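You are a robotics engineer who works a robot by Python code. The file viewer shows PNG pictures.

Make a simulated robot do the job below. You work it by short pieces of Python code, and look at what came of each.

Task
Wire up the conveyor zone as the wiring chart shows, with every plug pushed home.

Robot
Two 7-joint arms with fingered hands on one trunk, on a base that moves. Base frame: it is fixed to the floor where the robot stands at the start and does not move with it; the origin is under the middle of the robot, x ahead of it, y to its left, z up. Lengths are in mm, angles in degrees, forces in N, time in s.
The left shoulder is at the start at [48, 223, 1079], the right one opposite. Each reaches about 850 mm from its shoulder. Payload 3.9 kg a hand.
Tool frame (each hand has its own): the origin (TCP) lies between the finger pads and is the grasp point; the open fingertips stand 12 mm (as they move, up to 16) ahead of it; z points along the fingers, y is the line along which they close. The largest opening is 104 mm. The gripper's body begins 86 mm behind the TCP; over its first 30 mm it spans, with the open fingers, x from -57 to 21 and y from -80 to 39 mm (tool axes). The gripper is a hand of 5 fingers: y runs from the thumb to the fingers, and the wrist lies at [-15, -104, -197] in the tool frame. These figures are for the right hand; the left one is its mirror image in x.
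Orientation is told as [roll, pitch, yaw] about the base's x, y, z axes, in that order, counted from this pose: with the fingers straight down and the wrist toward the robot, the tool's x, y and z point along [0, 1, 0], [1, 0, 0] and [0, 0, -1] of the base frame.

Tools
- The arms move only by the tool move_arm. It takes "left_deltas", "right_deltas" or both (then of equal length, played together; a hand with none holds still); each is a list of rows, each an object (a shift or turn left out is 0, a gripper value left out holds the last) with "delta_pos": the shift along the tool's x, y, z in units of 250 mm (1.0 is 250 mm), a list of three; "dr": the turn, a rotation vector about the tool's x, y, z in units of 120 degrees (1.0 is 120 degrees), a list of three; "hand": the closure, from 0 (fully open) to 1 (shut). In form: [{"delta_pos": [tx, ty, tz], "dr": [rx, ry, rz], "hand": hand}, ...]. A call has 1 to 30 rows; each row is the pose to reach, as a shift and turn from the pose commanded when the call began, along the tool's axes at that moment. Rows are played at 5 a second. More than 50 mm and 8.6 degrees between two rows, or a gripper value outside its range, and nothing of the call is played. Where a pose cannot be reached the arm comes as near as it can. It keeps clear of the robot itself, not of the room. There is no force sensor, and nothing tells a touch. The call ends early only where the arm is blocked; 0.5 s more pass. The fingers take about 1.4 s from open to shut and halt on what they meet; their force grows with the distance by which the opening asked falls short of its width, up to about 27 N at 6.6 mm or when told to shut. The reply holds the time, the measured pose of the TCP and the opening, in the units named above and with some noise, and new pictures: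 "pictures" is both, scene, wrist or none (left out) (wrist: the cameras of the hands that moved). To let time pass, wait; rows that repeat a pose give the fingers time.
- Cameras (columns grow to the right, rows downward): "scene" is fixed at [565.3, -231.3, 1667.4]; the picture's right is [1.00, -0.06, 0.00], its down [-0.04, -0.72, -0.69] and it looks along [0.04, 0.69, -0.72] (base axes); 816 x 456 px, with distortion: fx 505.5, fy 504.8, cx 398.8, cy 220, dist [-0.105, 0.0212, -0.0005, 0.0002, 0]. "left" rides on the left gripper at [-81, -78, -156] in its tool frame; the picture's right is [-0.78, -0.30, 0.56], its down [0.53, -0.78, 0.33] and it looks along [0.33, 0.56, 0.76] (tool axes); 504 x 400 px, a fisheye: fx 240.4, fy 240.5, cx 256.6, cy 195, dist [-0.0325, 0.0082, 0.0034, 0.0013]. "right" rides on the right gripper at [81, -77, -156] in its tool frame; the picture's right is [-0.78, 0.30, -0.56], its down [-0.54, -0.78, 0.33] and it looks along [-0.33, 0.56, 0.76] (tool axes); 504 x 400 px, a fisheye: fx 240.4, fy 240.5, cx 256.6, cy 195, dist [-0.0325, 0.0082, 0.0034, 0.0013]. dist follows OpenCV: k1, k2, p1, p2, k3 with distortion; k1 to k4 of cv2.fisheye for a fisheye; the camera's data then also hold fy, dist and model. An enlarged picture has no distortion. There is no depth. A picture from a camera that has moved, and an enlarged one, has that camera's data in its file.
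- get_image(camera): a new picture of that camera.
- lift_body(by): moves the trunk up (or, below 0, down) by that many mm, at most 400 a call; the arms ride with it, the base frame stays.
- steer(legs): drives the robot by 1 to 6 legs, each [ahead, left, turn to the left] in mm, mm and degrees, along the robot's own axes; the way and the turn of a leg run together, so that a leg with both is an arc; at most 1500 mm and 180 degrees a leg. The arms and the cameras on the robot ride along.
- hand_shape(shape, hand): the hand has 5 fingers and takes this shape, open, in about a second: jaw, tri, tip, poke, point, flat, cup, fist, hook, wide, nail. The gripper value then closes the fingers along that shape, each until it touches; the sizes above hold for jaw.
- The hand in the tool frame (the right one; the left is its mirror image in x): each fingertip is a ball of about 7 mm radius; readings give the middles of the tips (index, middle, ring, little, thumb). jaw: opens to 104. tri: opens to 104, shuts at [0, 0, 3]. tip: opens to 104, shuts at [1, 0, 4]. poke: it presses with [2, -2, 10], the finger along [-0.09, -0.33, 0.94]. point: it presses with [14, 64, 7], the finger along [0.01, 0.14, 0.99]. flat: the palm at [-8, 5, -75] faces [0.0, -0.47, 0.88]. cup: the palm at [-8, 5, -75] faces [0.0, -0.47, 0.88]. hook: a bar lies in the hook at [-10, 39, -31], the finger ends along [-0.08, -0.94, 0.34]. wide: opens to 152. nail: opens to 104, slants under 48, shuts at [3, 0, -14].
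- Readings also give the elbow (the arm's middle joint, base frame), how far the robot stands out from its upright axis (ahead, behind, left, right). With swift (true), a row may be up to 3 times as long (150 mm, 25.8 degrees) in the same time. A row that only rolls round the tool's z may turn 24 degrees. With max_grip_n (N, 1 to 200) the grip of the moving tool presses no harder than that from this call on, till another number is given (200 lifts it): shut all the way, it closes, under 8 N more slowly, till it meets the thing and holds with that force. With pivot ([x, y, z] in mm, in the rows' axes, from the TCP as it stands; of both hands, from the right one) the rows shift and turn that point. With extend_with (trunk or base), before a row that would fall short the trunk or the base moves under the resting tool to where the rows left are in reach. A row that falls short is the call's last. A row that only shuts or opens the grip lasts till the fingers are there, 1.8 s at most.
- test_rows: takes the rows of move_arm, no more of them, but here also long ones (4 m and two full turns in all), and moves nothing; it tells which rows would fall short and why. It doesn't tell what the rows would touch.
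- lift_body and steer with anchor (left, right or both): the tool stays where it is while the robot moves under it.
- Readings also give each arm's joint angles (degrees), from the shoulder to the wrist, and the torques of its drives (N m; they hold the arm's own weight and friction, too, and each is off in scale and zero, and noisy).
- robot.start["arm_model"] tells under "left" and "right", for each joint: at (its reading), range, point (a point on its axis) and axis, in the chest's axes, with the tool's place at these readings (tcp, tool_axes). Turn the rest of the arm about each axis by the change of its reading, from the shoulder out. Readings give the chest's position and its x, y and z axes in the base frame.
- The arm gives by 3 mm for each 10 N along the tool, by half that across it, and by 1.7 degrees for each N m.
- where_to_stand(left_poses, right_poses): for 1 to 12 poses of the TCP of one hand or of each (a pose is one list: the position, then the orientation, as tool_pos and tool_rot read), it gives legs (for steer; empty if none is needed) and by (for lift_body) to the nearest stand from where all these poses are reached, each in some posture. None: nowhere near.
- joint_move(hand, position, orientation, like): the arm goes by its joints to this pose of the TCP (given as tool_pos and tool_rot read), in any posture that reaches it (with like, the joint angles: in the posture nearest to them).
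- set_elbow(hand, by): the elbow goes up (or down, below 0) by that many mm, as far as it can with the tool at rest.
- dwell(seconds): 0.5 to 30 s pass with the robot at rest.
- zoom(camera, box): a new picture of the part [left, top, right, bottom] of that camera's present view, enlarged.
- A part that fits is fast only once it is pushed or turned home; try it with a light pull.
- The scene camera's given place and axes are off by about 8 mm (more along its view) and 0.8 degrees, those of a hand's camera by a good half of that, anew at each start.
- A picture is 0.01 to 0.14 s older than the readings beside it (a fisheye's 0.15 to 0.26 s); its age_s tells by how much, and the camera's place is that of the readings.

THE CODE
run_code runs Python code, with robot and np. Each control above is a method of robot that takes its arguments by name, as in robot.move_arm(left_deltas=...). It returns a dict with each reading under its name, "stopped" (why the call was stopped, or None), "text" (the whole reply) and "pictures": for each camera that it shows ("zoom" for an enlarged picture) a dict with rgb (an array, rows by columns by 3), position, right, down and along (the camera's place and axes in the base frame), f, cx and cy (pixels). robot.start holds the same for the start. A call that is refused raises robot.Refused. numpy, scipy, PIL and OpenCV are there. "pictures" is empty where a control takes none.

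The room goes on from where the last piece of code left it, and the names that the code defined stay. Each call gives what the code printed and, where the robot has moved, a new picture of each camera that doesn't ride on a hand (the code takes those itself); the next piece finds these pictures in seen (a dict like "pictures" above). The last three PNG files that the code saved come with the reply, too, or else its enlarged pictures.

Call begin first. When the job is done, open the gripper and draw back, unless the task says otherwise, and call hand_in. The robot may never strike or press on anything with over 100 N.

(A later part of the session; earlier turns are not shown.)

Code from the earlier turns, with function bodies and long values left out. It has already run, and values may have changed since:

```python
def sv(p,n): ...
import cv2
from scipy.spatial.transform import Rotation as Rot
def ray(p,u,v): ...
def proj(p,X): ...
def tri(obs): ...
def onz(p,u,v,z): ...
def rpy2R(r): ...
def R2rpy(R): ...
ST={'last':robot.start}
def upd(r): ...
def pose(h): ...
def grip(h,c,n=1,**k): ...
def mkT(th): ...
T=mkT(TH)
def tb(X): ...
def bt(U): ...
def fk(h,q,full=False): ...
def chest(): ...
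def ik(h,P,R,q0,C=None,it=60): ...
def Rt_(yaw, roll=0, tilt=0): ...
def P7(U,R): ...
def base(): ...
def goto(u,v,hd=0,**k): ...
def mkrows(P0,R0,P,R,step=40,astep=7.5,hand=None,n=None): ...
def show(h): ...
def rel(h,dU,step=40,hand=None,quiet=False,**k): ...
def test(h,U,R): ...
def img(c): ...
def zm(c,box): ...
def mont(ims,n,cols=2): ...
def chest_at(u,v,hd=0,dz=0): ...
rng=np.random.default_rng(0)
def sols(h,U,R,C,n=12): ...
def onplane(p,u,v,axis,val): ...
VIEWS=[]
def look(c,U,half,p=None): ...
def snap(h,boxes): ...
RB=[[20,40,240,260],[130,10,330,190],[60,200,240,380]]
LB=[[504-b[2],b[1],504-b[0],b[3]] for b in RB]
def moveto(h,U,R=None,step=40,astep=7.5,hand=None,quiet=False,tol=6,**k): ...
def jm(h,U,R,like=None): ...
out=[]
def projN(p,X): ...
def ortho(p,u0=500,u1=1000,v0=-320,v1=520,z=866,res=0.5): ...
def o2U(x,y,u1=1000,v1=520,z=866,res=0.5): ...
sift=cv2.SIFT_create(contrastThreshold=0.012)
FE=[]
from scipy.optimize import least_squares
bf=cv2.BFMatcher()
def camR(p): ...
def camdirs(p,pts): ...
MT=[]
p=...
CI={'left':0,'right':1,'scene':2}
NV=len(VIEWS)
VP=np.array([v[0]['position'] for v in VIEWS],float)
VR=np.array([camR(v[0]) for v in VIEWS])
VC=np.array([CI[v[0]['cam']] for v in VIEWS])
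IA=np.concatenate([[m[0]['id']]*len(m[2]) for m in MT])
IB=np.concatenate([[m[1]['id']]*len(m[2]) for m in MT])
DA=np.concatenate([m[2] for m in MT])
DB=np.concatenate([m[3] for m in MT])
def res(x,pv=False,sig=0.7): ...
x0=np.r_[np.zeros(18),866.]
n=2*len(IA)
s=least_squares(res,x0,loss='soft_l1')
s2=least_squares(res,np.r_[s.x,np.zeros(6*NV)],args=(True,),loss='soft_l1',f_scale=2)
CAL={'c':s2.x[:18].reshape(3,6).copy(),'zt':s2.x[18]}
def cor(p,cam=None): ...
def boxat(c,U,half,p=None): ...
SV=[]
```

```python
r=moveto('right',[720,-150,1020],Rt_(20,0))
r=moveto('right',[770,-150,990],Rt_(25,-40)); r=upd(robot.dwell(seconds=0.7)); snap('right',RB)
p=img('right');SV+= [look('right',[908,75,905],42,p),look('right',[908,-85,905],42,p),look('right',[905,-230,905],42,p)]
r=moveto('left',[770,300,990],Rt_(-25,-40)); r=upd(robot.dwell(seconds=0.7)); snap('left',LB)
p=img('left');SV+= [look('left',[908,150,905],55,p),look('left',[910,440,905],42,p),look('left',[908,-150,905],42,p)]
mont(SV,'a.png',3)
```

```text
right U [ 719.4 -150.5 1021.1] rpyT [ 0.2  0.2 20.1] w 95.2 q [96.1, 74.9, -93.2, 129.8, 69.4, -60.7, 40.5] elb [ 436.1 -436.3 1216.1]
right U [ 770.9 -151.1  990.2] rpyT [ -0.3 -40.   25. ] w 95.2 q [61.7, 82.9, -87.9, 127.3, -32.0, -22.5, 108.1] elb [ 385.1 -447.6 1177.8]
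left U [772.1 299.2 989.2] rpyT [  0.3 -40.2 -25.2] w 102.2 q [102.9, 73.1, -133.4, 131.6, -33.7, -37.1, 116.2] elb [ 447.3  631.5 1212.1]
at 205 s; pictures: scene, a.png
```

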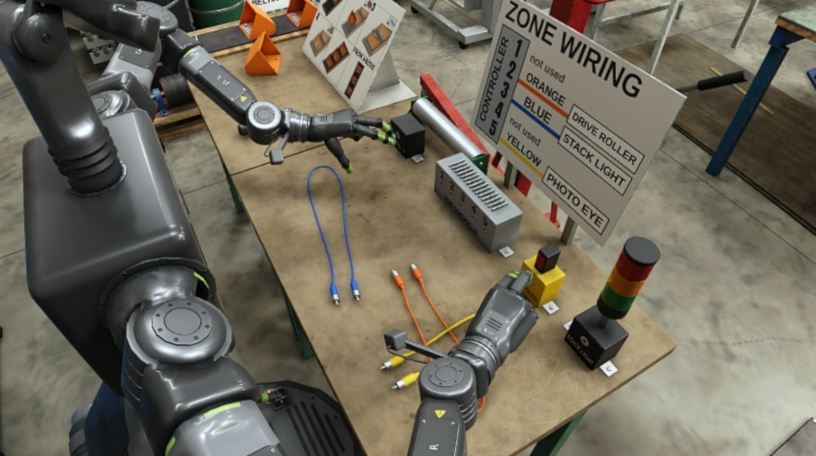

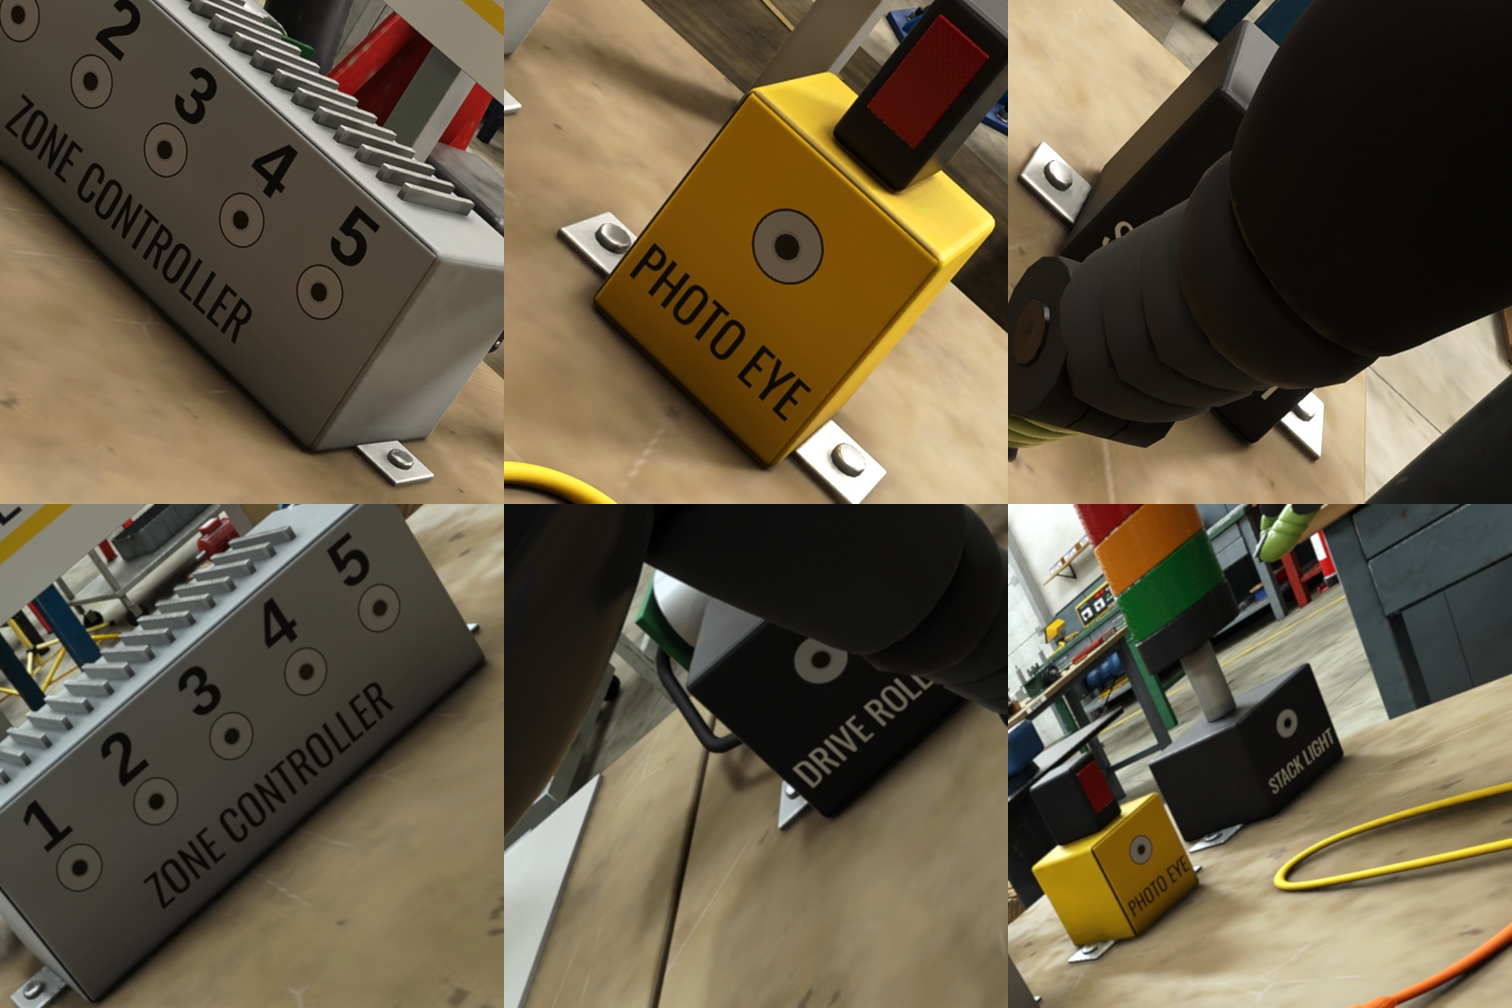

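```python
def feats(p):
    im,m=ortho(p,z=861); hsv=cv2.cvtColor(im,cv2.COLOR_RGB2HSV)
    ok=m&(hsv[...,0]>10)&(hsv[...,0]<28)&(hsv[...,1]>35)&(hsv[...,1]<150)&(hsv[...,2]>55)
    ok=cv2.erode(ok.astype(np.uint8),np.ones((15,15),np.uint8))
    kp,de=sift.detectAndCompute(cv2.cvtColor(im,cv2.COLOR_RGB2GRAY),ok)
    keep=[i for i,k in enumerate(kp) if k.size<14]
    return (p,np.array([kp[i].pt for i in keep]),de[keep]) if len(keep)>3 else None
def camdirs(p,pts):
    X=np.array([o2U(*q,z=861) for q in pts])@T.T; c=(X-p['position'])@camR(p); return c/np.linalg.norm(c,axis=1,keepdims=True)
FE=[f for f in (feats(p) for vw in VIEWS for p in vw) if f]
MT=[]
for i in range(len(FE)):
    for j in range(i+1,len(FE)):
        p,a,da=FE[i];q,b,db=FE[j]
        if p['id']==q['id']: continue
        ms=[m for m,n in bf.knnMatch(da,db,k=2) if m.distance<0.75*n.distance and np.linalg.norm(a[m.queryIdx]-b[m.trainIdx])<70]
        if len(ms)<8: continue
        A=a[[m.queryIdx for m in ms]];B=b[[m.trainIdx for m in ms]]
        M,inl=cv2.estimateAffine2D(A,B,ransacReprojThreshold=2.0)
        if M is None or inl.sum()<8: continue
        k=np.where(inl[:,0])[0]; k=rng.permutation(k)[:8]
        MT.append((p,q,camdirs(p,A[k]),camdirs(q,B[k])))
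NV=len(VIEWS)
VP=np.array([v[0]['position'] for v in VIEWS],float);VR=np.array([camR(v[0]) for v in VIEWS]);VC=np.array([CI[v[0]['cam']] for v in VIEWS])
IA=np.concatenate([[m[0]['id']]*len(m[2]) for m in MT]);IB=np.concatenate([[m[1]['id']]*len(m[2]) for m in MT])
DA=np.concatenate([m[2] for m in MT]);DB=np.concatenate([m[3] for m in MT]);n=2*len(IA)
print(np.bincount(np.r_[IA,IB]))
s2=least_squares(res,np.r_[s2.x[:19],np.zeros(6*NV)],args=(True,),loss='soft_l1',f_scale=2);print('rms',np.sqrt(np.mean(s2.fun[:n]**2)));print(np.round(s2.x[:18].reshape(3,6),2).tolist(),s2.x[18])
EV=s2.x[19:].reshape(NV,6)
for i in range(20,NV): print(i,VIEWS[i][0]['cam'],np.round(EV[i],2).tolist())
CAL={'c':s2.x[:18].reshape(3,6).copy(),'zt':s2.x[18]}
def corv(p,i):
    q=cor(p);q['position']=q['position']+EV[i,:3];R=Rot.from_rotvec(np.radians(EV[i,3:])).as_matrix()@camR(q);q['right'],q['down'],q['along']=R.T;return q
a=[corv(SV[i],NV-2 if i<3 else NV-1) for i in range(6)]
for nme,o in dict(p2=[(a[0],91,81),(a[3],156,801-504)],p3=[(a[0],165,149),(a[3],231,736-504)],p4=[(a[0],241,219),(a[3],306,671-504)],p5=[(a[0],319,292),(a[3],379,608-504)],pe=[(a[1],787-504,246),(a[5],1141-1008,849-504)]).items():
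    X,e=tri(o);print(nme,tb(X),e)
```

```text
[1232 1256 1248 1168 1424 1024  992  920 1184 1120 1080 1096 1120  896 1200 1072 1096 1104 1008 1024 1832 1248  976 1304 1232 1000  928  688]
rms 0.3542520631246575
[[4.8, -1.72, -0.55, -0.02, -0.31, -0.01], [-4.67, 1.0, 10.59, 0.07, -0.72, -0.35], [-2.42, 4.61, 8.71, -0.1, 0.46, 0.5]] 859.5289085253385
20 scene [-0.0, 0.0, -0.0, -0.0, 0.0, -0.0]
21 right [0.64, 0.47, 0.86, 0.06, -0.09, 0.02]
22 right [-0.22, 0.05, -0.15, 0.06, -0.03, -0.03]
23 right [0.08, -0.6, 0.5, -0.02, 0.0, -0.04]
24 right [0.07, 0.58, -0.24, 0.03, -0.02, 0.0]
25 right [0.19, -0.08, 0.7, 0.01, 0.05, 0.07]
26 right [-0.12, 0.94, -0.47, -0.01, 0.04, -0.08]
27 left [-0.52, 0.35, -0.85, -0.08, 0.15, 0.01]
p2 [905.2 180.8 909.4] [0.3 0.3]
p3 [904.4 140.9 909.4] [0.3 0.3]
p4 [903.2 100.6 909.5] [0.4 0.4]
p5 [902.6  60.5 909.2] [0.3 0.3]
pe [899.2 -90.1 909.5] [0.2 0.2]
at 205 s; pictures: none, as the robot has not moved
```

```python
Xs={k:bt(v) for k,v in dict(p2=[905.2,180.8,909.4],p3=[904.4,140.9,909.4],p5=[902.6,60.5,909.3],pe=[899.2,-90.1,909.5]).items()}
TH=np.radians(24.73);T=mkT(TH)
print({k:tb(v) for k,v in Xs.items()})
def patch(p,C,e1,e2,w,h,res=0.25):
    # C,e1 (right),e2 (down) in table frame
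    xs=(np.arange(int(w/res))-(int(w/res)-1)/2)*res;ys=(np.arange(int(h/res))-(int(h/res)-1)/2)*res
    Xg,Yg=np.meshgrid(xs,ys);X=(np.array(C,float)+Xg[...,None]*np.array(e1,float)+Yg[...,None]*np.array(e2,float))@T.T
    px=np.nan_to_num(projN(p,X),nan=-10).astype(np.float32)
    return cv2.remap(p['rgb'],px[...,0],px[...,1],cv2.INTER_CUBIC)
def cross(im,col=(255,0,0)):
    im=im.copy();H,W=im.shape[:2];im[H//2,:]=col;im[:,W//2]=col;return im
ims=[]
for nm,U in [('dr',[901,450,909.4]),('sl',[901,-210,909.4])]:
    cand=[]
    for i,vw in enumerate(VIEWS):
        for p in vw:
            q=corv(p,i);px=projN(q,bt(U));H,W=p['rgb'].shape[:2]
            if 15<px[0]<W-15 and 15<px[1]<H-15:
                d=tb(bt(U)-q['position']);cand.append((q['f']/np.linalg.norm(d)*d[0]/np.linalg.norm(d),i,q))
    cand.sort(key=lambda c:-c[0])
    for sc,i,q in cand[:12]:
        im=cross(patch(q,U,[0,-1,0],[0,0,-1],60,60));cv2.putText(im,f'{nm}{i}',(5,20),0,0.7,(0,255,0),2);ims.append(im)
mont(ims,'a.png',6)
```

```text
{'p2': array([901. , 200.8, 909.4]), 'p3': array([901.1, 160.9, 909.4]), 'p5': array([901. ,  80.5, 909.3]), 'pe': array([901. , -70.1, 909.5])}
at 205 s; pictures: a.png
```

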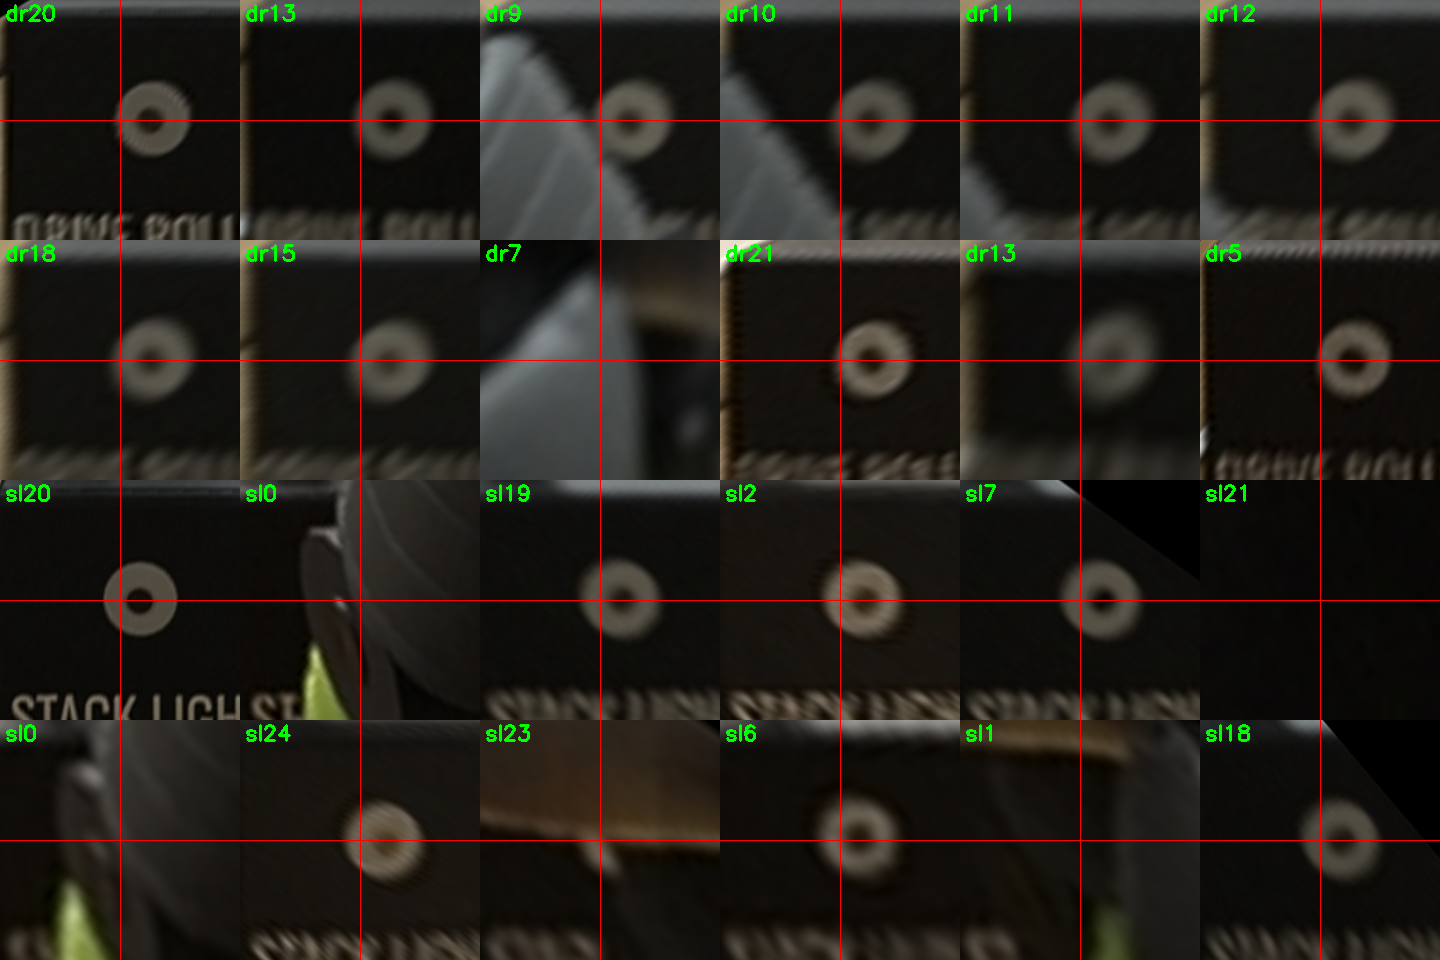

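```python
SOCK=dict(p2=np.array([901,200.8,909.4]),p3=np.array([901,160.8,909.4]),p5=np.array([901,80.6,909.4]),pe=np.array([901,-70.1,909.5]),dr=np.array([901,442.1,909.6]),sl=np.array([901,-215.2,909.6]))
ZT=859.5
def grid(im,C,e1,e2,res,stepmm=10,lab=2,axes=(1,0)):
    im=im.copy();H,W=im.shape[:2];ov=im.copy()
    a,b=axes;sa=e1[a];sb=e2[b]
    for k in range(int(np.floor((C[a]-W*res/2)/stepmm)),int(np.ceil((C[a]+W*res/2)/stepmm))+1):
        x=int(round((k*stepmm-C[a])*sa/res+(W-1)/2));cv2.line(ov,(x,0),(x,H),(0,255,255),1)
        if k%lab==0: cv2.putText(im,str(k*stepmm),(x+2,12),0,0.42,(255,255,255),1,cv2.LINE_AA);cv2.putText(ov,str(k*stepmm),(x+2,12),0,0.42,(255,255,255),1,cv2.LINE_AA)
    for k in range(int(np.floor((C[b]-H*res/2)/stepmm)),int(np.ceil((C[b]+H*res/2)/stepmm))+1):
        y=int(round((k*stepmm-C[b])*sb/res+(H-1)/2));cv2.line(ov,(0,y),(W,y),(0,255,255),1)
        if k%lab==0: cv2.putText(im,str(k*stepmm),(2,y-2),0,0.42,(255,255,255),1,cv2.LINE_AA);cv2.putText(ov,str(k*stepmm),(2,y-2),0,0.42,(255,255,255),1,cv2.LINE_AA)
    return cv2.addWeighted(im,0.7,ov,0.3,0)
def top(p,C,w=120,h=120,res=0.25,stepmm=10,lab=2):
    return grid(patch(p,C,[0,-1,0],[-1,0,0],w,h,res),C,[0,-1,0],[-1,0,0],res,stepmm,lab,(1,0))
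def best(U,n=3):
    cand=[]
    for i,vw in enumerate(VIEWS):
        for p in vw:
            q=corv(p,i);px=projN(q,bt(U));H,W=p['rgb'].shape[:2]
            if 70<px[0]<W-70 and 70<px[1]<H-70:
                d=tb(bt(U)-q['position']);cand.append((q['f']/np.linalg.norm(d)*(d[2]/np.linalg.norm(d))**4,i,q))
    cand.sort(key=lambda c:-c[0]);return [c[2] for c in cand[:n]]
ims=[]
for U in ([720,80,867],[605,-85,867],[595,115,867]):
    ims+=[top(q,U) for q in best(U,2)]
mont(ims[0::2]+ims[1::2],'a.png',3)
```

```text
at 205 s; pictures: a.png
```

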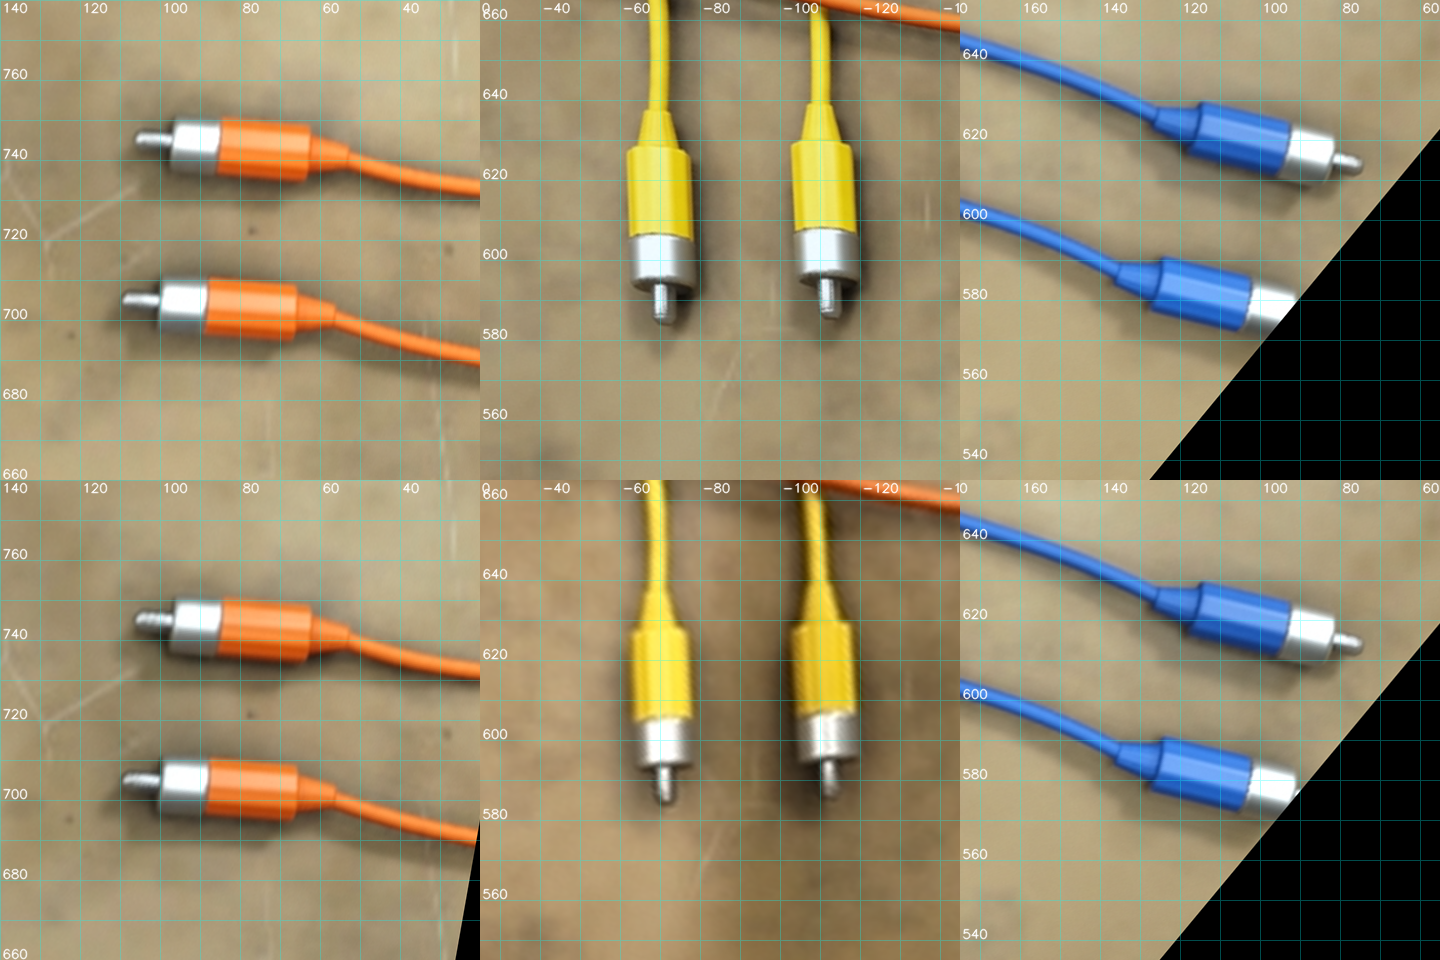

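```python
r=moveto('right',[720,-150,1030],Rt_(21,0))
r=moveto('left',[730,330,1040],Rt_(-25,0))
r=goto(205,97)
r=moveto('right',[703,78.5,950],Rt_(-4),hand=0.75)
r=grip('right',0.75,3); print(r['right_width'],r['right_fingertips'])
# left camera as a side observer
def camaim(h,campos,target,spin=0):
    # tool pose (table frame) putting the camera at campos with the target at a clear part of the picture
    s=1 if h=='right' else -1
    pc=np.array([81*s,-77,-156.]); dt=np.array([0.12*s,0.55,0.83]);dt/=np.linalg.norm(dt)
    d=np.array(target,float)-campos;d/=np.linalg.norm(d)
    up=np.array([0,1.,-0.6]) # back of the hand points up
    R,_=Rot.align_vectors([d,[0,0,1]],[dt,up],weights=[1e4,1]);R=Rot.from_rotvec(d*np.radians(spin)).as_matrix()@R.as_matrix()
    return np.array(campos)-R@pc,T@R
U,R=camaim('left',[690,400,1010],[703,78,875]);print(U,R2rpy(T.T@R),'wrist',U+tb(R@np.array([15,-104,-197])));test('left',U,R)
```

```text
right U [ 719.9 -147.1 1029. ] rpyT [-0.1  0.1 21.4] w 95.2 q [96.5, 77.1, -91.5, 129.9, 71.9, -61.6, 37.6] elb [ 436.2 -430.9 1214.4]
left U [ 729.8  330.4 1040.4] rpyT [ -0.1   0.1 -25. ] w 102.2 q [135.0, 62.1, -135.4, 126.4, 78.3, -44.2, 41.7] elb [ 454.4  613.6 1313.8]
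base [205.5  98.1  -0.1]
right U [702.5  79.1 947.6] rpyT [-0.3  0.1 -3.8] w 26.8 q [85.5, 20.9, -94.4, 101.9, 46.4, -83.1, 89.1] elb [ 532.3 -223.8 1178.2]
26.9 [[7.3, 20.8, 4.8], [-9.8, 19.8, 4.4], [-25.7, -6.9, -54.7], [-36.5, -8.2, -61.9], [0.6, -20.8, 2.7]]
[796.8 263.4 927.8] [  3.5 -33.9 -83.4] wrist [ 777.1  458.9 1033.8]
every row is in reach
left fingertips at the last pose, as now bent (base frame): [[631.0, 524.0, 959.0], [647.0, 533.0, 959.0], [610.0, 615.0, 972.0], [617.0, 625.0, 977.0], [587.0, 613.0, 894.0]]
at 217 s; pictures: scene
```

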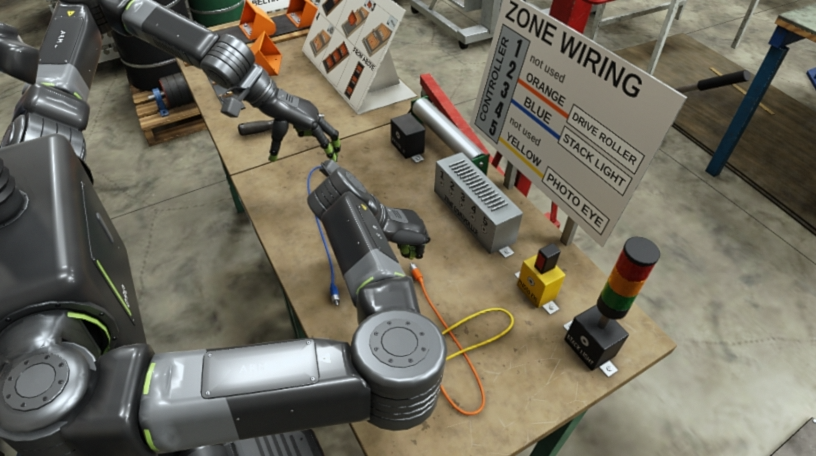

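```python
def qnow(h): return np.array(ST['last'][h+'_joint angles'])
def simpath(h,U,R,C=None,q=None,P0=None,R0=None,n=12):
    if P0 is None: P0,R0=pose(h)
    q=qnow(h) if q is None else q; rv=Rot.from_matrix(R0.T@R).as_rotvec();worst=0
    for i in range(1,n+1):
        q,e,el=ik(h,P0+(bt(U)-P0)*i/n,R0@Rot.from_rotvec(rv*i/n).as_matrix(),q,C,it=14);worst=max(worst,e)
    return q,worst,tb(el)
for sp in (-120,-90,-60,-30,0,30,60,90,120):
    U,R=camaim('left',[690,380,940],[703,78,875],sp)
    print(sp,U,'wrist',U+tb(R@np.array([15,-104,-197])),*simpath('left',U,R))
```

```text
-120 [627.  235.3 830.8] wrist [642.6 453.3 876.6] [ 37.2  42.5 -59.6  65.9 137.8 -63.   12.4] 5.482921491709364e-13 [ 379.6  528.8 1007.8]
-90 [674.5 242.4 807.1] wrist [687.3 457.6 865.2] [ 41.1  32.4 -53.1  47.5 133.4 -69.5 -20.1] 3.667063904276755e-13 [414.4 482.4 995.6]
-60 [727.9 244.1 809.9] wrist [732.  457.  877.2] [ 49.3  22.5 -47.2  26.9 129.7 -77.2 -53.7] 3.4701121061877848e-12 [ 461.   431.9 1011. ]
-30 [773.  239.9 838.4] wrist [764.8 451.4 909.5] [ 59.8  14.4 -42.6   7.3 127.1 -84.6 -87.3] 0.7263704423338886 [ 503.7  388.6 1052.3]
0 [797.7 231.  885.1] wrist [776.8 442.5 953.3] [  56.4   19.8  -38.7   26.9  126.6  -80.9 -104.8] 3.888719360828045e-12 [ 487.7  419.1 1040.9]
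30 [795.3 219.6 937.3] wrist [764.9 432.6 996.9] [  51.2   25.1  -34.9   47.5  126.3  -77.7 -122.6] 2.3643151373333867e-11 [ 463.8  448.8 1025.3]
60 [766.6 208.9 981.2] wrist [ 732.3  424.4 1028.7] [  44.2   29.   -29.1   65.9  124.   -76.7 -142.1] 7.26619263812957e-07 [ 433.8  470.6 1005.7]
90 [ 719.1  201.8 1004.9] wrist [ 687.7  420.  1040.1] [ 75.6  50.1 -96.4  81.2  -1.4  58.2 -19.8] 3.91400823268165e-11 [ 439.   558.6 1143.9]
120 [ 665.7  200.1 1002.2] wrist [ 643.   420.7 1028.1] [ 32.9  43.9 -35.1  91.6 -48.7  69.4 -19.6] 1.6094775506459771e-09 [ 364.8  538.9 1007.6]
at 217 s; pictures: none, as the robot has not moved
```

```python
U,R=camaim('left',[700,400,945],[703,78,875],60)
test('left',U,R)
r=moveto('left',U,R,hand=0.9)
r=moveto('right',[703,78.5,895],Rt_(-3.8),hand=0.77)
r=grip('right',0.77,3); print(r['right_width'],r['right_fingertips'])
def side(p,C,w=120,h=120,res=0.25,dirn='v+'):
    # rectified on a vertical plane; dirn: where the camera stands
    e1={'v+':[-1,0,0],'v-':[1,0,0],'u-':[0,-1,0]}[dirn]
    return grid(patch(p,C,e1,[0,0,-1],w,h,res),C,e1,[0,0,-1],res,10,2,(1 if dirn=='u-' else 0,2))
a=cor(look('left',[703,85,900],42)); b=cor(look('right',[703,85,872],42))
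mont([side(a,[703,87,905]),top(b,[703,85,867]),a,b],'a.png')
```

```text
every row is in reach
left fingertips at the last pose, as now bent (base frame): [[582.0, 474.0, 998.0], [591.0, 475.0, 1014.0], [574.0, 563.0, 1025.0], [574.0, 569.0, 1038.0], [627.0, 578.0, 966.0]]
left U [767.8 227.  986.5] rpyT [  67.5  -20.1 -136.7] w 9.3 q [88.1, 39.7, -120.5, 62.7, 20.5, 69.4, -0.6] elb [ 483.   512.9 1180.1]
right U [703.1  78.7 895.7] rpyT [ 0.   0.  -3.8] w 24.7 q [81.0, 20.1, -98.8, 99.3, 40.8, -78.5, 92.2] elb [ 529.4 -221.  1154.1]
25.3 [[7.7, 19.3, 3.8], [-9.5, 18.8, 4.3], [-25.7, -6.9, -54.7], [-36.5, -8.2, -61.9], [-0.1, -21.1, 3.1]]
at 223 s; pictures: scene, a.png
```

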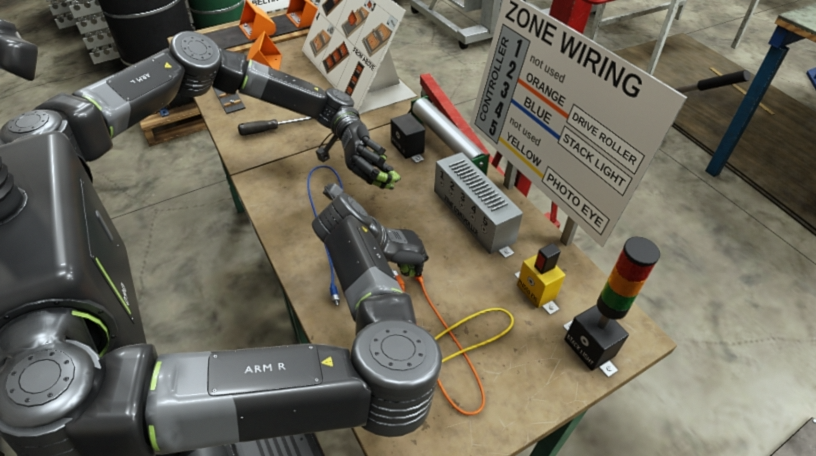

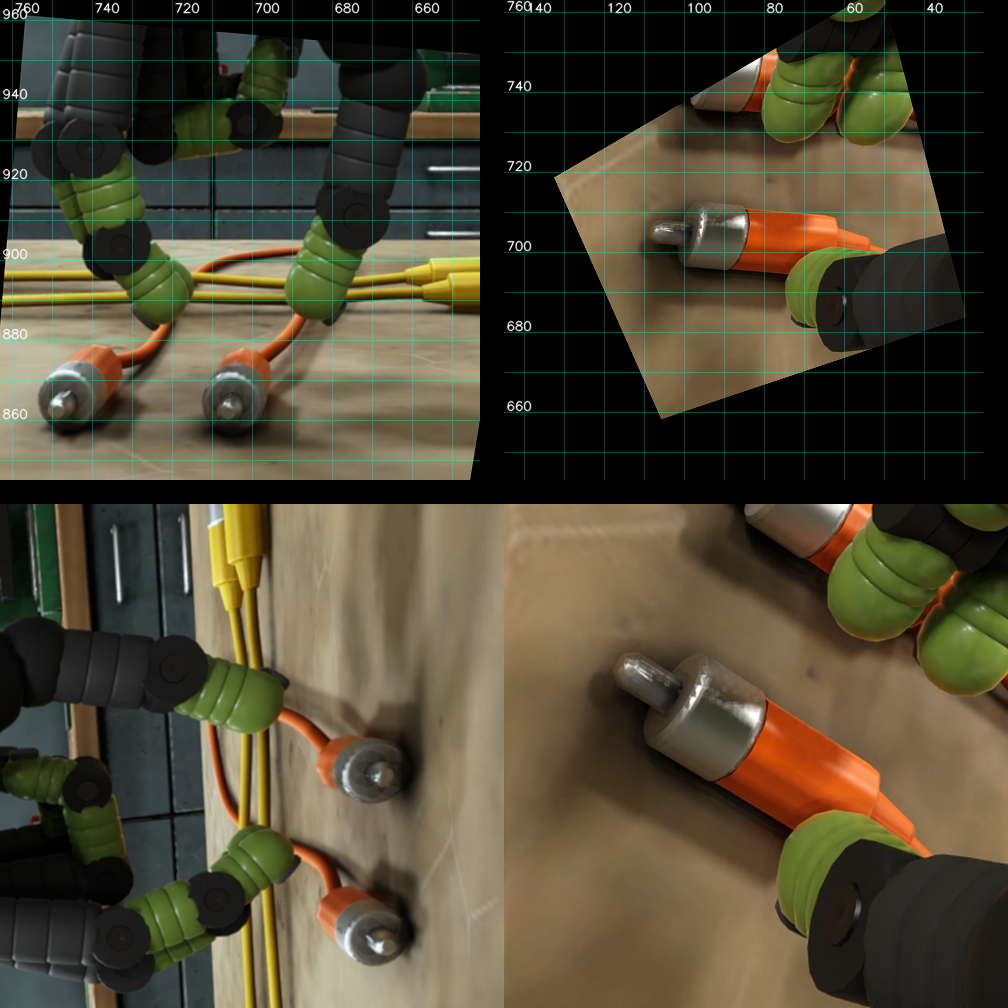

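```python
r=rel('right',[-1.8,0,-19],step=8)
a=cor(look('left',[703,85,875],26))
r=rel('right',[0,0,-4.5],step=2)
b=cor(look('left',[703,85,875],26))
print(r['right_fingertips'],r['right_joint torques'])
mont([side(a,[710,87,880],80,60,0.125),side(b,[710,87,880],80,60,0.125)],'a.png')
```

```text
right U [701.8  79.3 876.9] rpyT [ 0.   0.1 -3.8] w 25.3 q [79.1, 19.8, -99.6, 98.3, 38.8, -77.5, 92.7] elb [ 527.8 -219.5 1142.6]
right U [701.7  79.4 874.7] rpyT [ 0.   0.  -3.8] w 25.3 q [78.7, 19.7, -99.7, 97.8, 38.4, -77.1, 92.7] elb [ 527.8 -215.1 1139.2]
[[7.7, 19.3, 3.8], [-9.5, 18.8, 4.3], [-25.7, -6.9, -54.7], [-36.5, -8.2, -61.9], [-0.1, -21.1, 3.1]] [15.51, -1.83, 7.06, 1.39, -0.77, 0.14, -0.02]
at 225 s; pictures: scene, a.png
```

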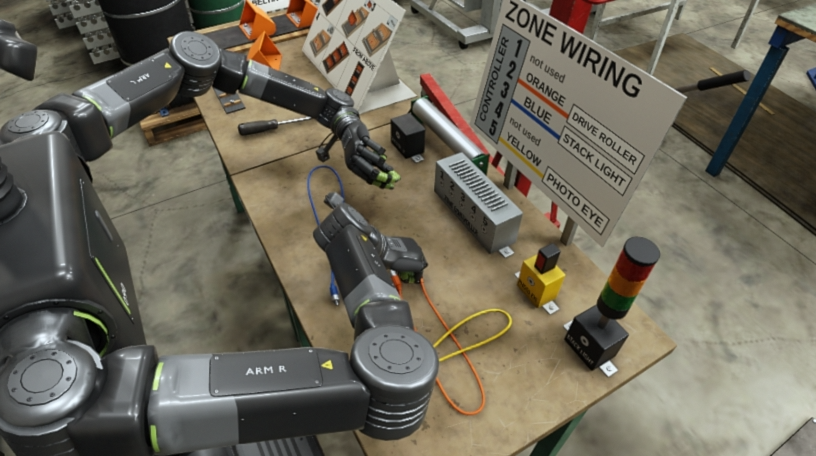

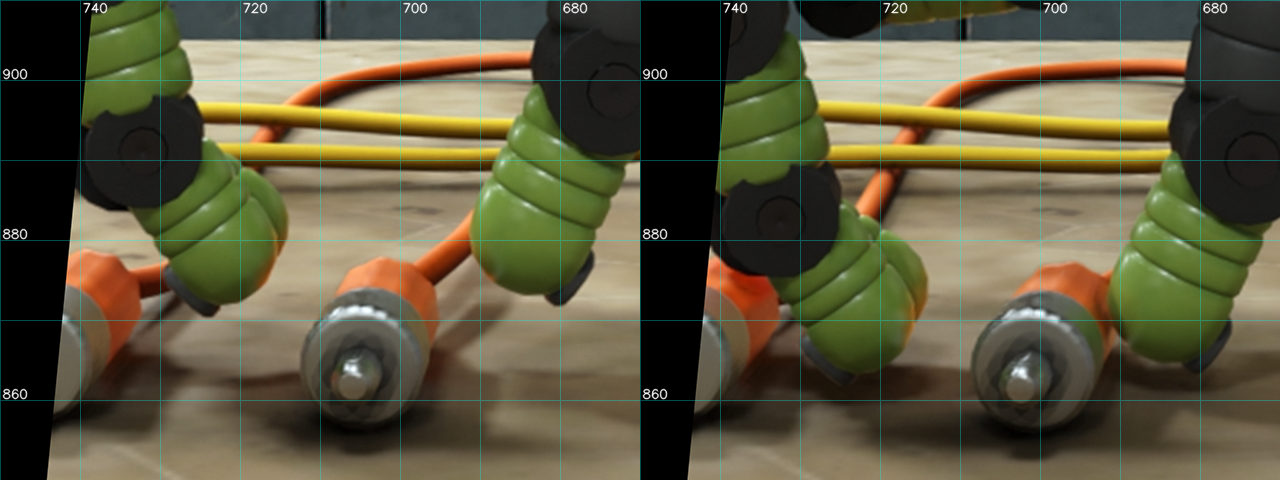

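```python
def wait(s=0.6): return upd(robot.dwell(seconds=s))
r=wait();show('right');print(r['right_fingertips'],r['right_joint torques'])
b=cor(look('left',[703,85,875],26));c=cor(look('right',[703,85,870],42))
mont([side(b,[710,87,880],80,60,0.125),top(c,[703,85,867],80,80,0.16)],'a.png')
```

```text
right U [701.5  79.6 874.6] rpyT [-0.1 -0.1 -3.8] w 25.3 q [78.7, 19.6, -99.7, 97.8, 38.2, -77.1, 92.8] elb [ 527.8 -215.1 1139.2]
[[7.7, 19.3, 3.8], [-9.5, 18.8, 4.3], [-25.7, -6.9, -54.7], [-36.5, -8.2, -61.9], [-0.1, -21.1, 3.1]] [15.54, -1.24, 6.98, 1.56, -0.66, 0.03, -0.06]
at 226 s; pictures: scene, a.png
```

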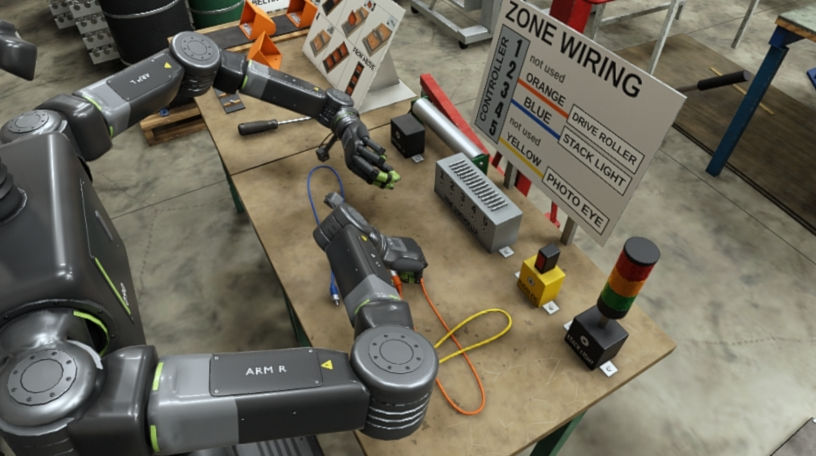

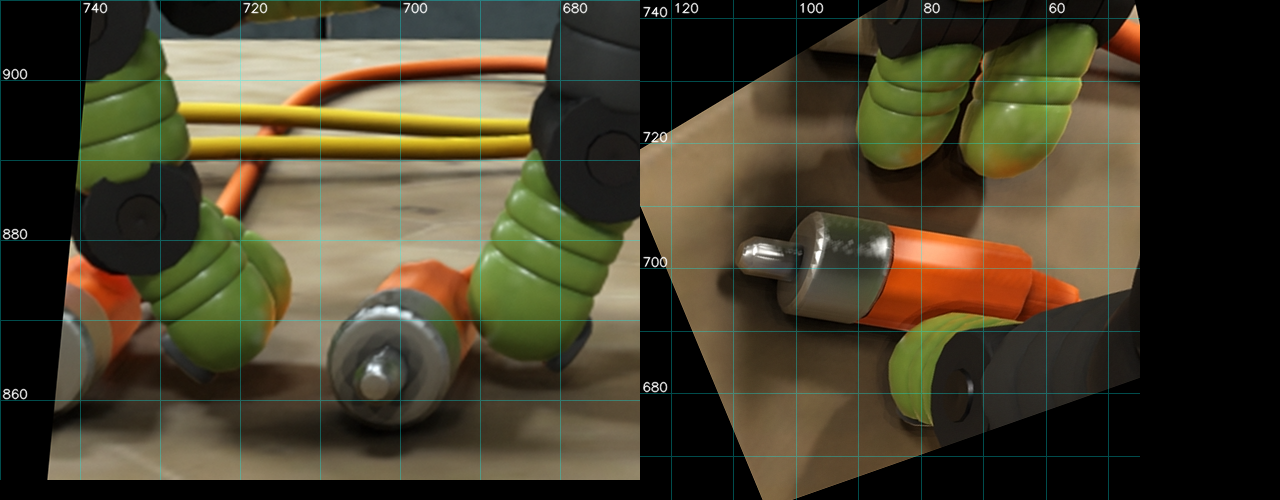

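```python
r=rel('right',[-1.2,0,-3.2],step=2);r=wait();show('right')
a=cor(look('left',[703,85,875],26))
r=grip('right',1.0,1);r=wait();show('right');print(r['right_fingertips'],r['right_joint torques'])
b=cor(look('left',[703,85,875],26));c=cor(look('right',[703,85,870],42))
mont([side(a,[703,87,880],70,60,0.14),side(b,[703,87,880],70,60,0.14),top(c,[703,85,867],80,70,0.16)],'a.png',3)
```

```text
right U [700.8  79.1 873.2] rpyT [ 0.  -0.5 -3.8] w 25.5 q [78.5, 19.6, -99.9, 98.1, 37.6, -77.3, 93.2] elb [ 529.2 -219.4 1139.8]
right U [700.7  79.3 872.9] rpyT [-0.1 -0.6 -3.8] w 25.2 q [78.5, 19.6, -99.9, 98.1, 37.6, -77.3, 93.3] elb [ 529.2 -219.4 1139.8]
right U [700.3  79.1 871.3] rpyT [ 0.1 -0.  -3.8] w 6.3 q [78.4, 19.6, -99.8, 97.9, 38.0, -77.1, 93.0] elb [ 529.2 -219.4 1139.8]
[[7.5, 8.7, 3.6], [-5.7, 9.8, 2.5], [-24.1, -6.4, -63.5], [-36.2, -6.9, -68.7], [1.1, -12.9, 3.0]] [14.52, -1.62, 6.2, 1.32, -0.63, 0.11, -0.07]
at 231 s; pictures: scene, a.png
```

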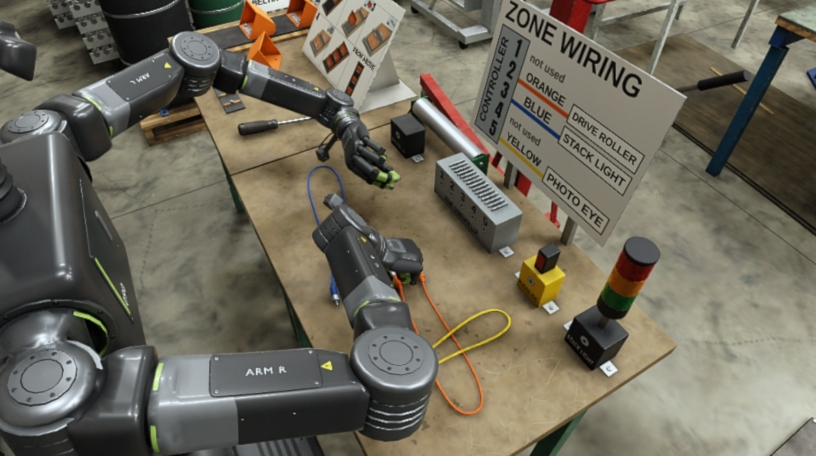

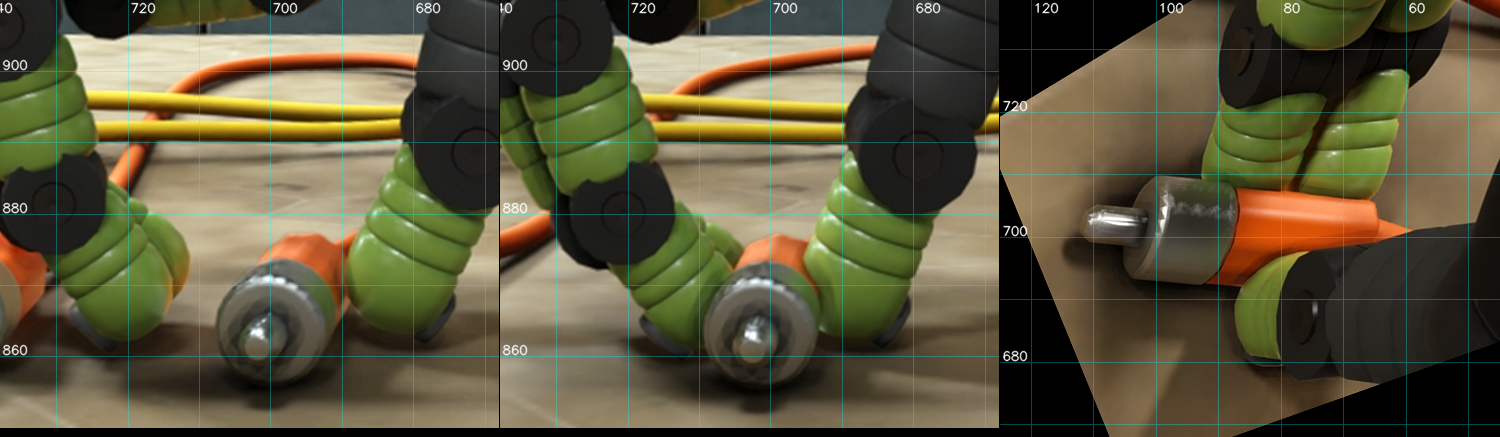

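```python
r=rel('right',[0,0,50],step=8);r=wait();show('right');print(r['right_fingertips'])
P,R=pose('right');U=tb(P)
b=cor(look('left',U+[0,10,0],26));c=cor(look('right',U+[0,10,0],42))
mont([side(b,U+[0,10,0],70,60,0.14),top(c,U+[0,10,-4],80,70,0.16),c],'a.png',3)
```

```text
right U [702.3  79.3 918.8] rpyT [ 0.1  0.1 -3.8] w 7.5 q [83.6, 20.4, -97.1, 101.0, 43.7, -80.7, 91.2] elb [ 532.3 -222.6 1162.2]
right U [701.   80.6 920.3] rpyT [ 0.1  0.1 -3.8] w 6.6 q [83.7, 20.4, -97.0, 101.1, 43.8, -80.8, 91.3] elb [ 532.3 -222.6 1162.2]
[[10.0, 8.2, 2.6], [-6.7, 10.1, 3.2], [-24.7, -4.3, -65.6], [-36.5, -6.4, -70.8], [0.6, -12.7, 2.8]]
at 237 s; pictures: scene, a.png
```

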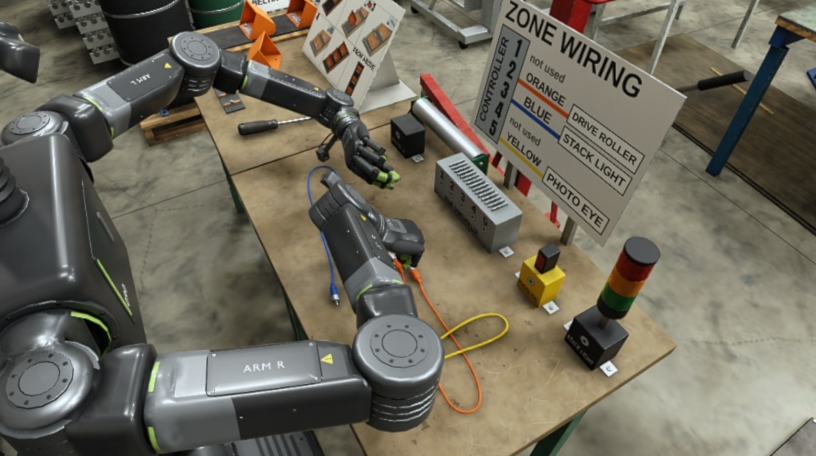

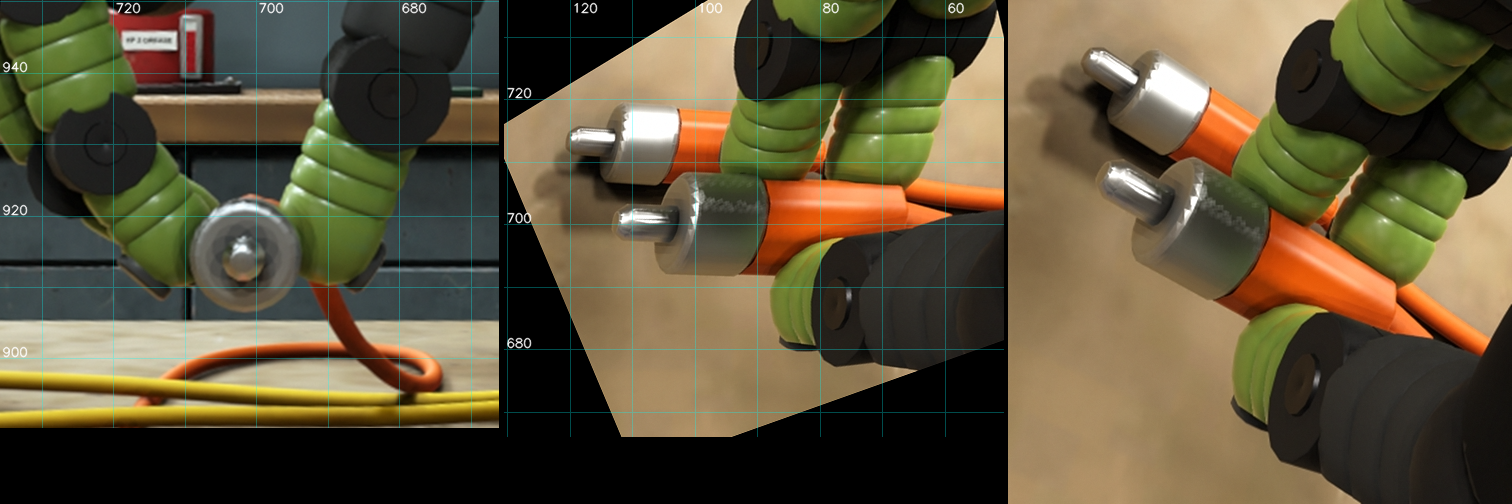

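```python
def path(h,wps,step=25,astep=6,**k):
    # waypoints (U,R) played as continuous rows
    rows=[];P0,R0=pose(h);Pa,Ra=P0,R0;pts=[]
    for U,R in wps:
        Pb=bt(U);rv=Rot.from_matrix(Ra.T@R).as_rotvec()
        N=int(max(1,np.ceil(np.linalg.norm(Pb-Pa)/step),np.ceil(np.degrees(np.linalg.norm(rv))/astep)))
        pts+=[(Pa+(Pb-Pa)*i/N,Ra@Rot.from_rotvec(rv*i/N).as_matrix()) for i in range(1,N+1)];Pa,Ra=Pb,R
    if k.pop('check',False):
        idx=np.unique(np.linspace(0,len(pts)-1,min(30,len(pts))).round().astype(int))
        rows=[mkrows(P0,R0,*pts[i],n=1)[0] for i in idx];t=robot.test_rows(**{h+'_deltas':rows})['text'];print(t.split('\n')[0][:600]);return t.startswith('every row')
    for i in range(0,len(pts),30):
        rows=[mkrows(P0,R0,*q,n=1)[0] for q in pts[i:i+30]]
        r=upd(robot.move_arm(**{h+'_deltas':rows},**k));P0,R0=pts[min(i+29,len(pts)-1)]
        P1,R1=pose(h)
        if r['stopped'] or np.linalg.norm(P1-P0)>8 or np.degrees(Rot.from_matrix(R1.T@R0).magnitude())>3: show(h);raise RuntimeError('path short '+r['text'][-300:])
    show(h);return r
w1=[([670,20,1020],Rt_(5)),([590,-110,1080],Rt_(25)),([540,-170,1050],Rt_(35))]
w2=[([528,-110,980],Rt_(15)),([535,-20,910],Rt_(-10))]
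if path('right',w1+w2,check=True):
    r=path('right',w1);r=wait()
    a=img('left');b=img('right');c=look('left',[640,-120,900],45)
    mont([a,b,c],'a.png',3)
```

```text
right hand would fall short: row 19, 20, 21, 22, 23, 24, 25 (row 19: joint 4 at its end (1 is at the shoulder); short by 20.0 mm and 4.0 degrees; another posture of the arm reaches the last pose; with extend_with the robot looks for a place from which the rows are in reach)
at 237 s; pictures: scene
```

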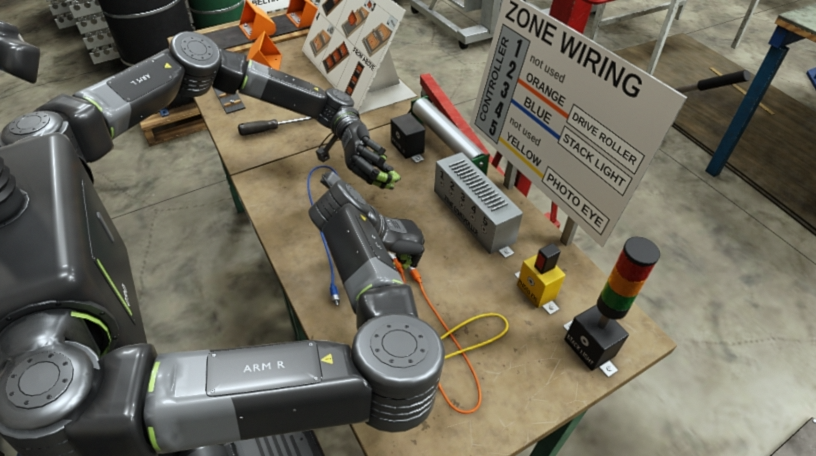

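```python
r=goto(130,97,anchor='right');show('right');show('left')
if path('right',w1+w2,check=True):
    r=path('right',w1);r=wait()
    a=img('left');b=img('right');c=look('left',[640,-120,900],45)
    mont([a,b,c],'a.png',3)
```

```text
base [131.4  96.4  -0.2]
right U [702.7  80.9 920.4] rpyT [ 0.1  0.1 -3.8] w 7.4 q [83.5, 15.8, -95.6, 82.6, 46.8, -72.1, 80.1] elb [ 463.6 -196.  1165.8]
left U [696.4 225.3 986.3] rpyT [  67.5  -20.2 -136.7] w 9.3 q [87.5, 39.2, -120.4, 61.9, 20.7, 69.8, -0.7] elb [ 409.4  514.2 1185.4]
every row is in reach
right U [ 540.5 -169.4 1050.2] rpyT [ 0.1 -0.2 35.1] w 7.1 q [90.7, 77.3, -82.7, 122.8, 86.4, -59.4, 12.1] elb [ 235.  -439.6 1216.1]
at 246 s; pictures: scene, a.png
```

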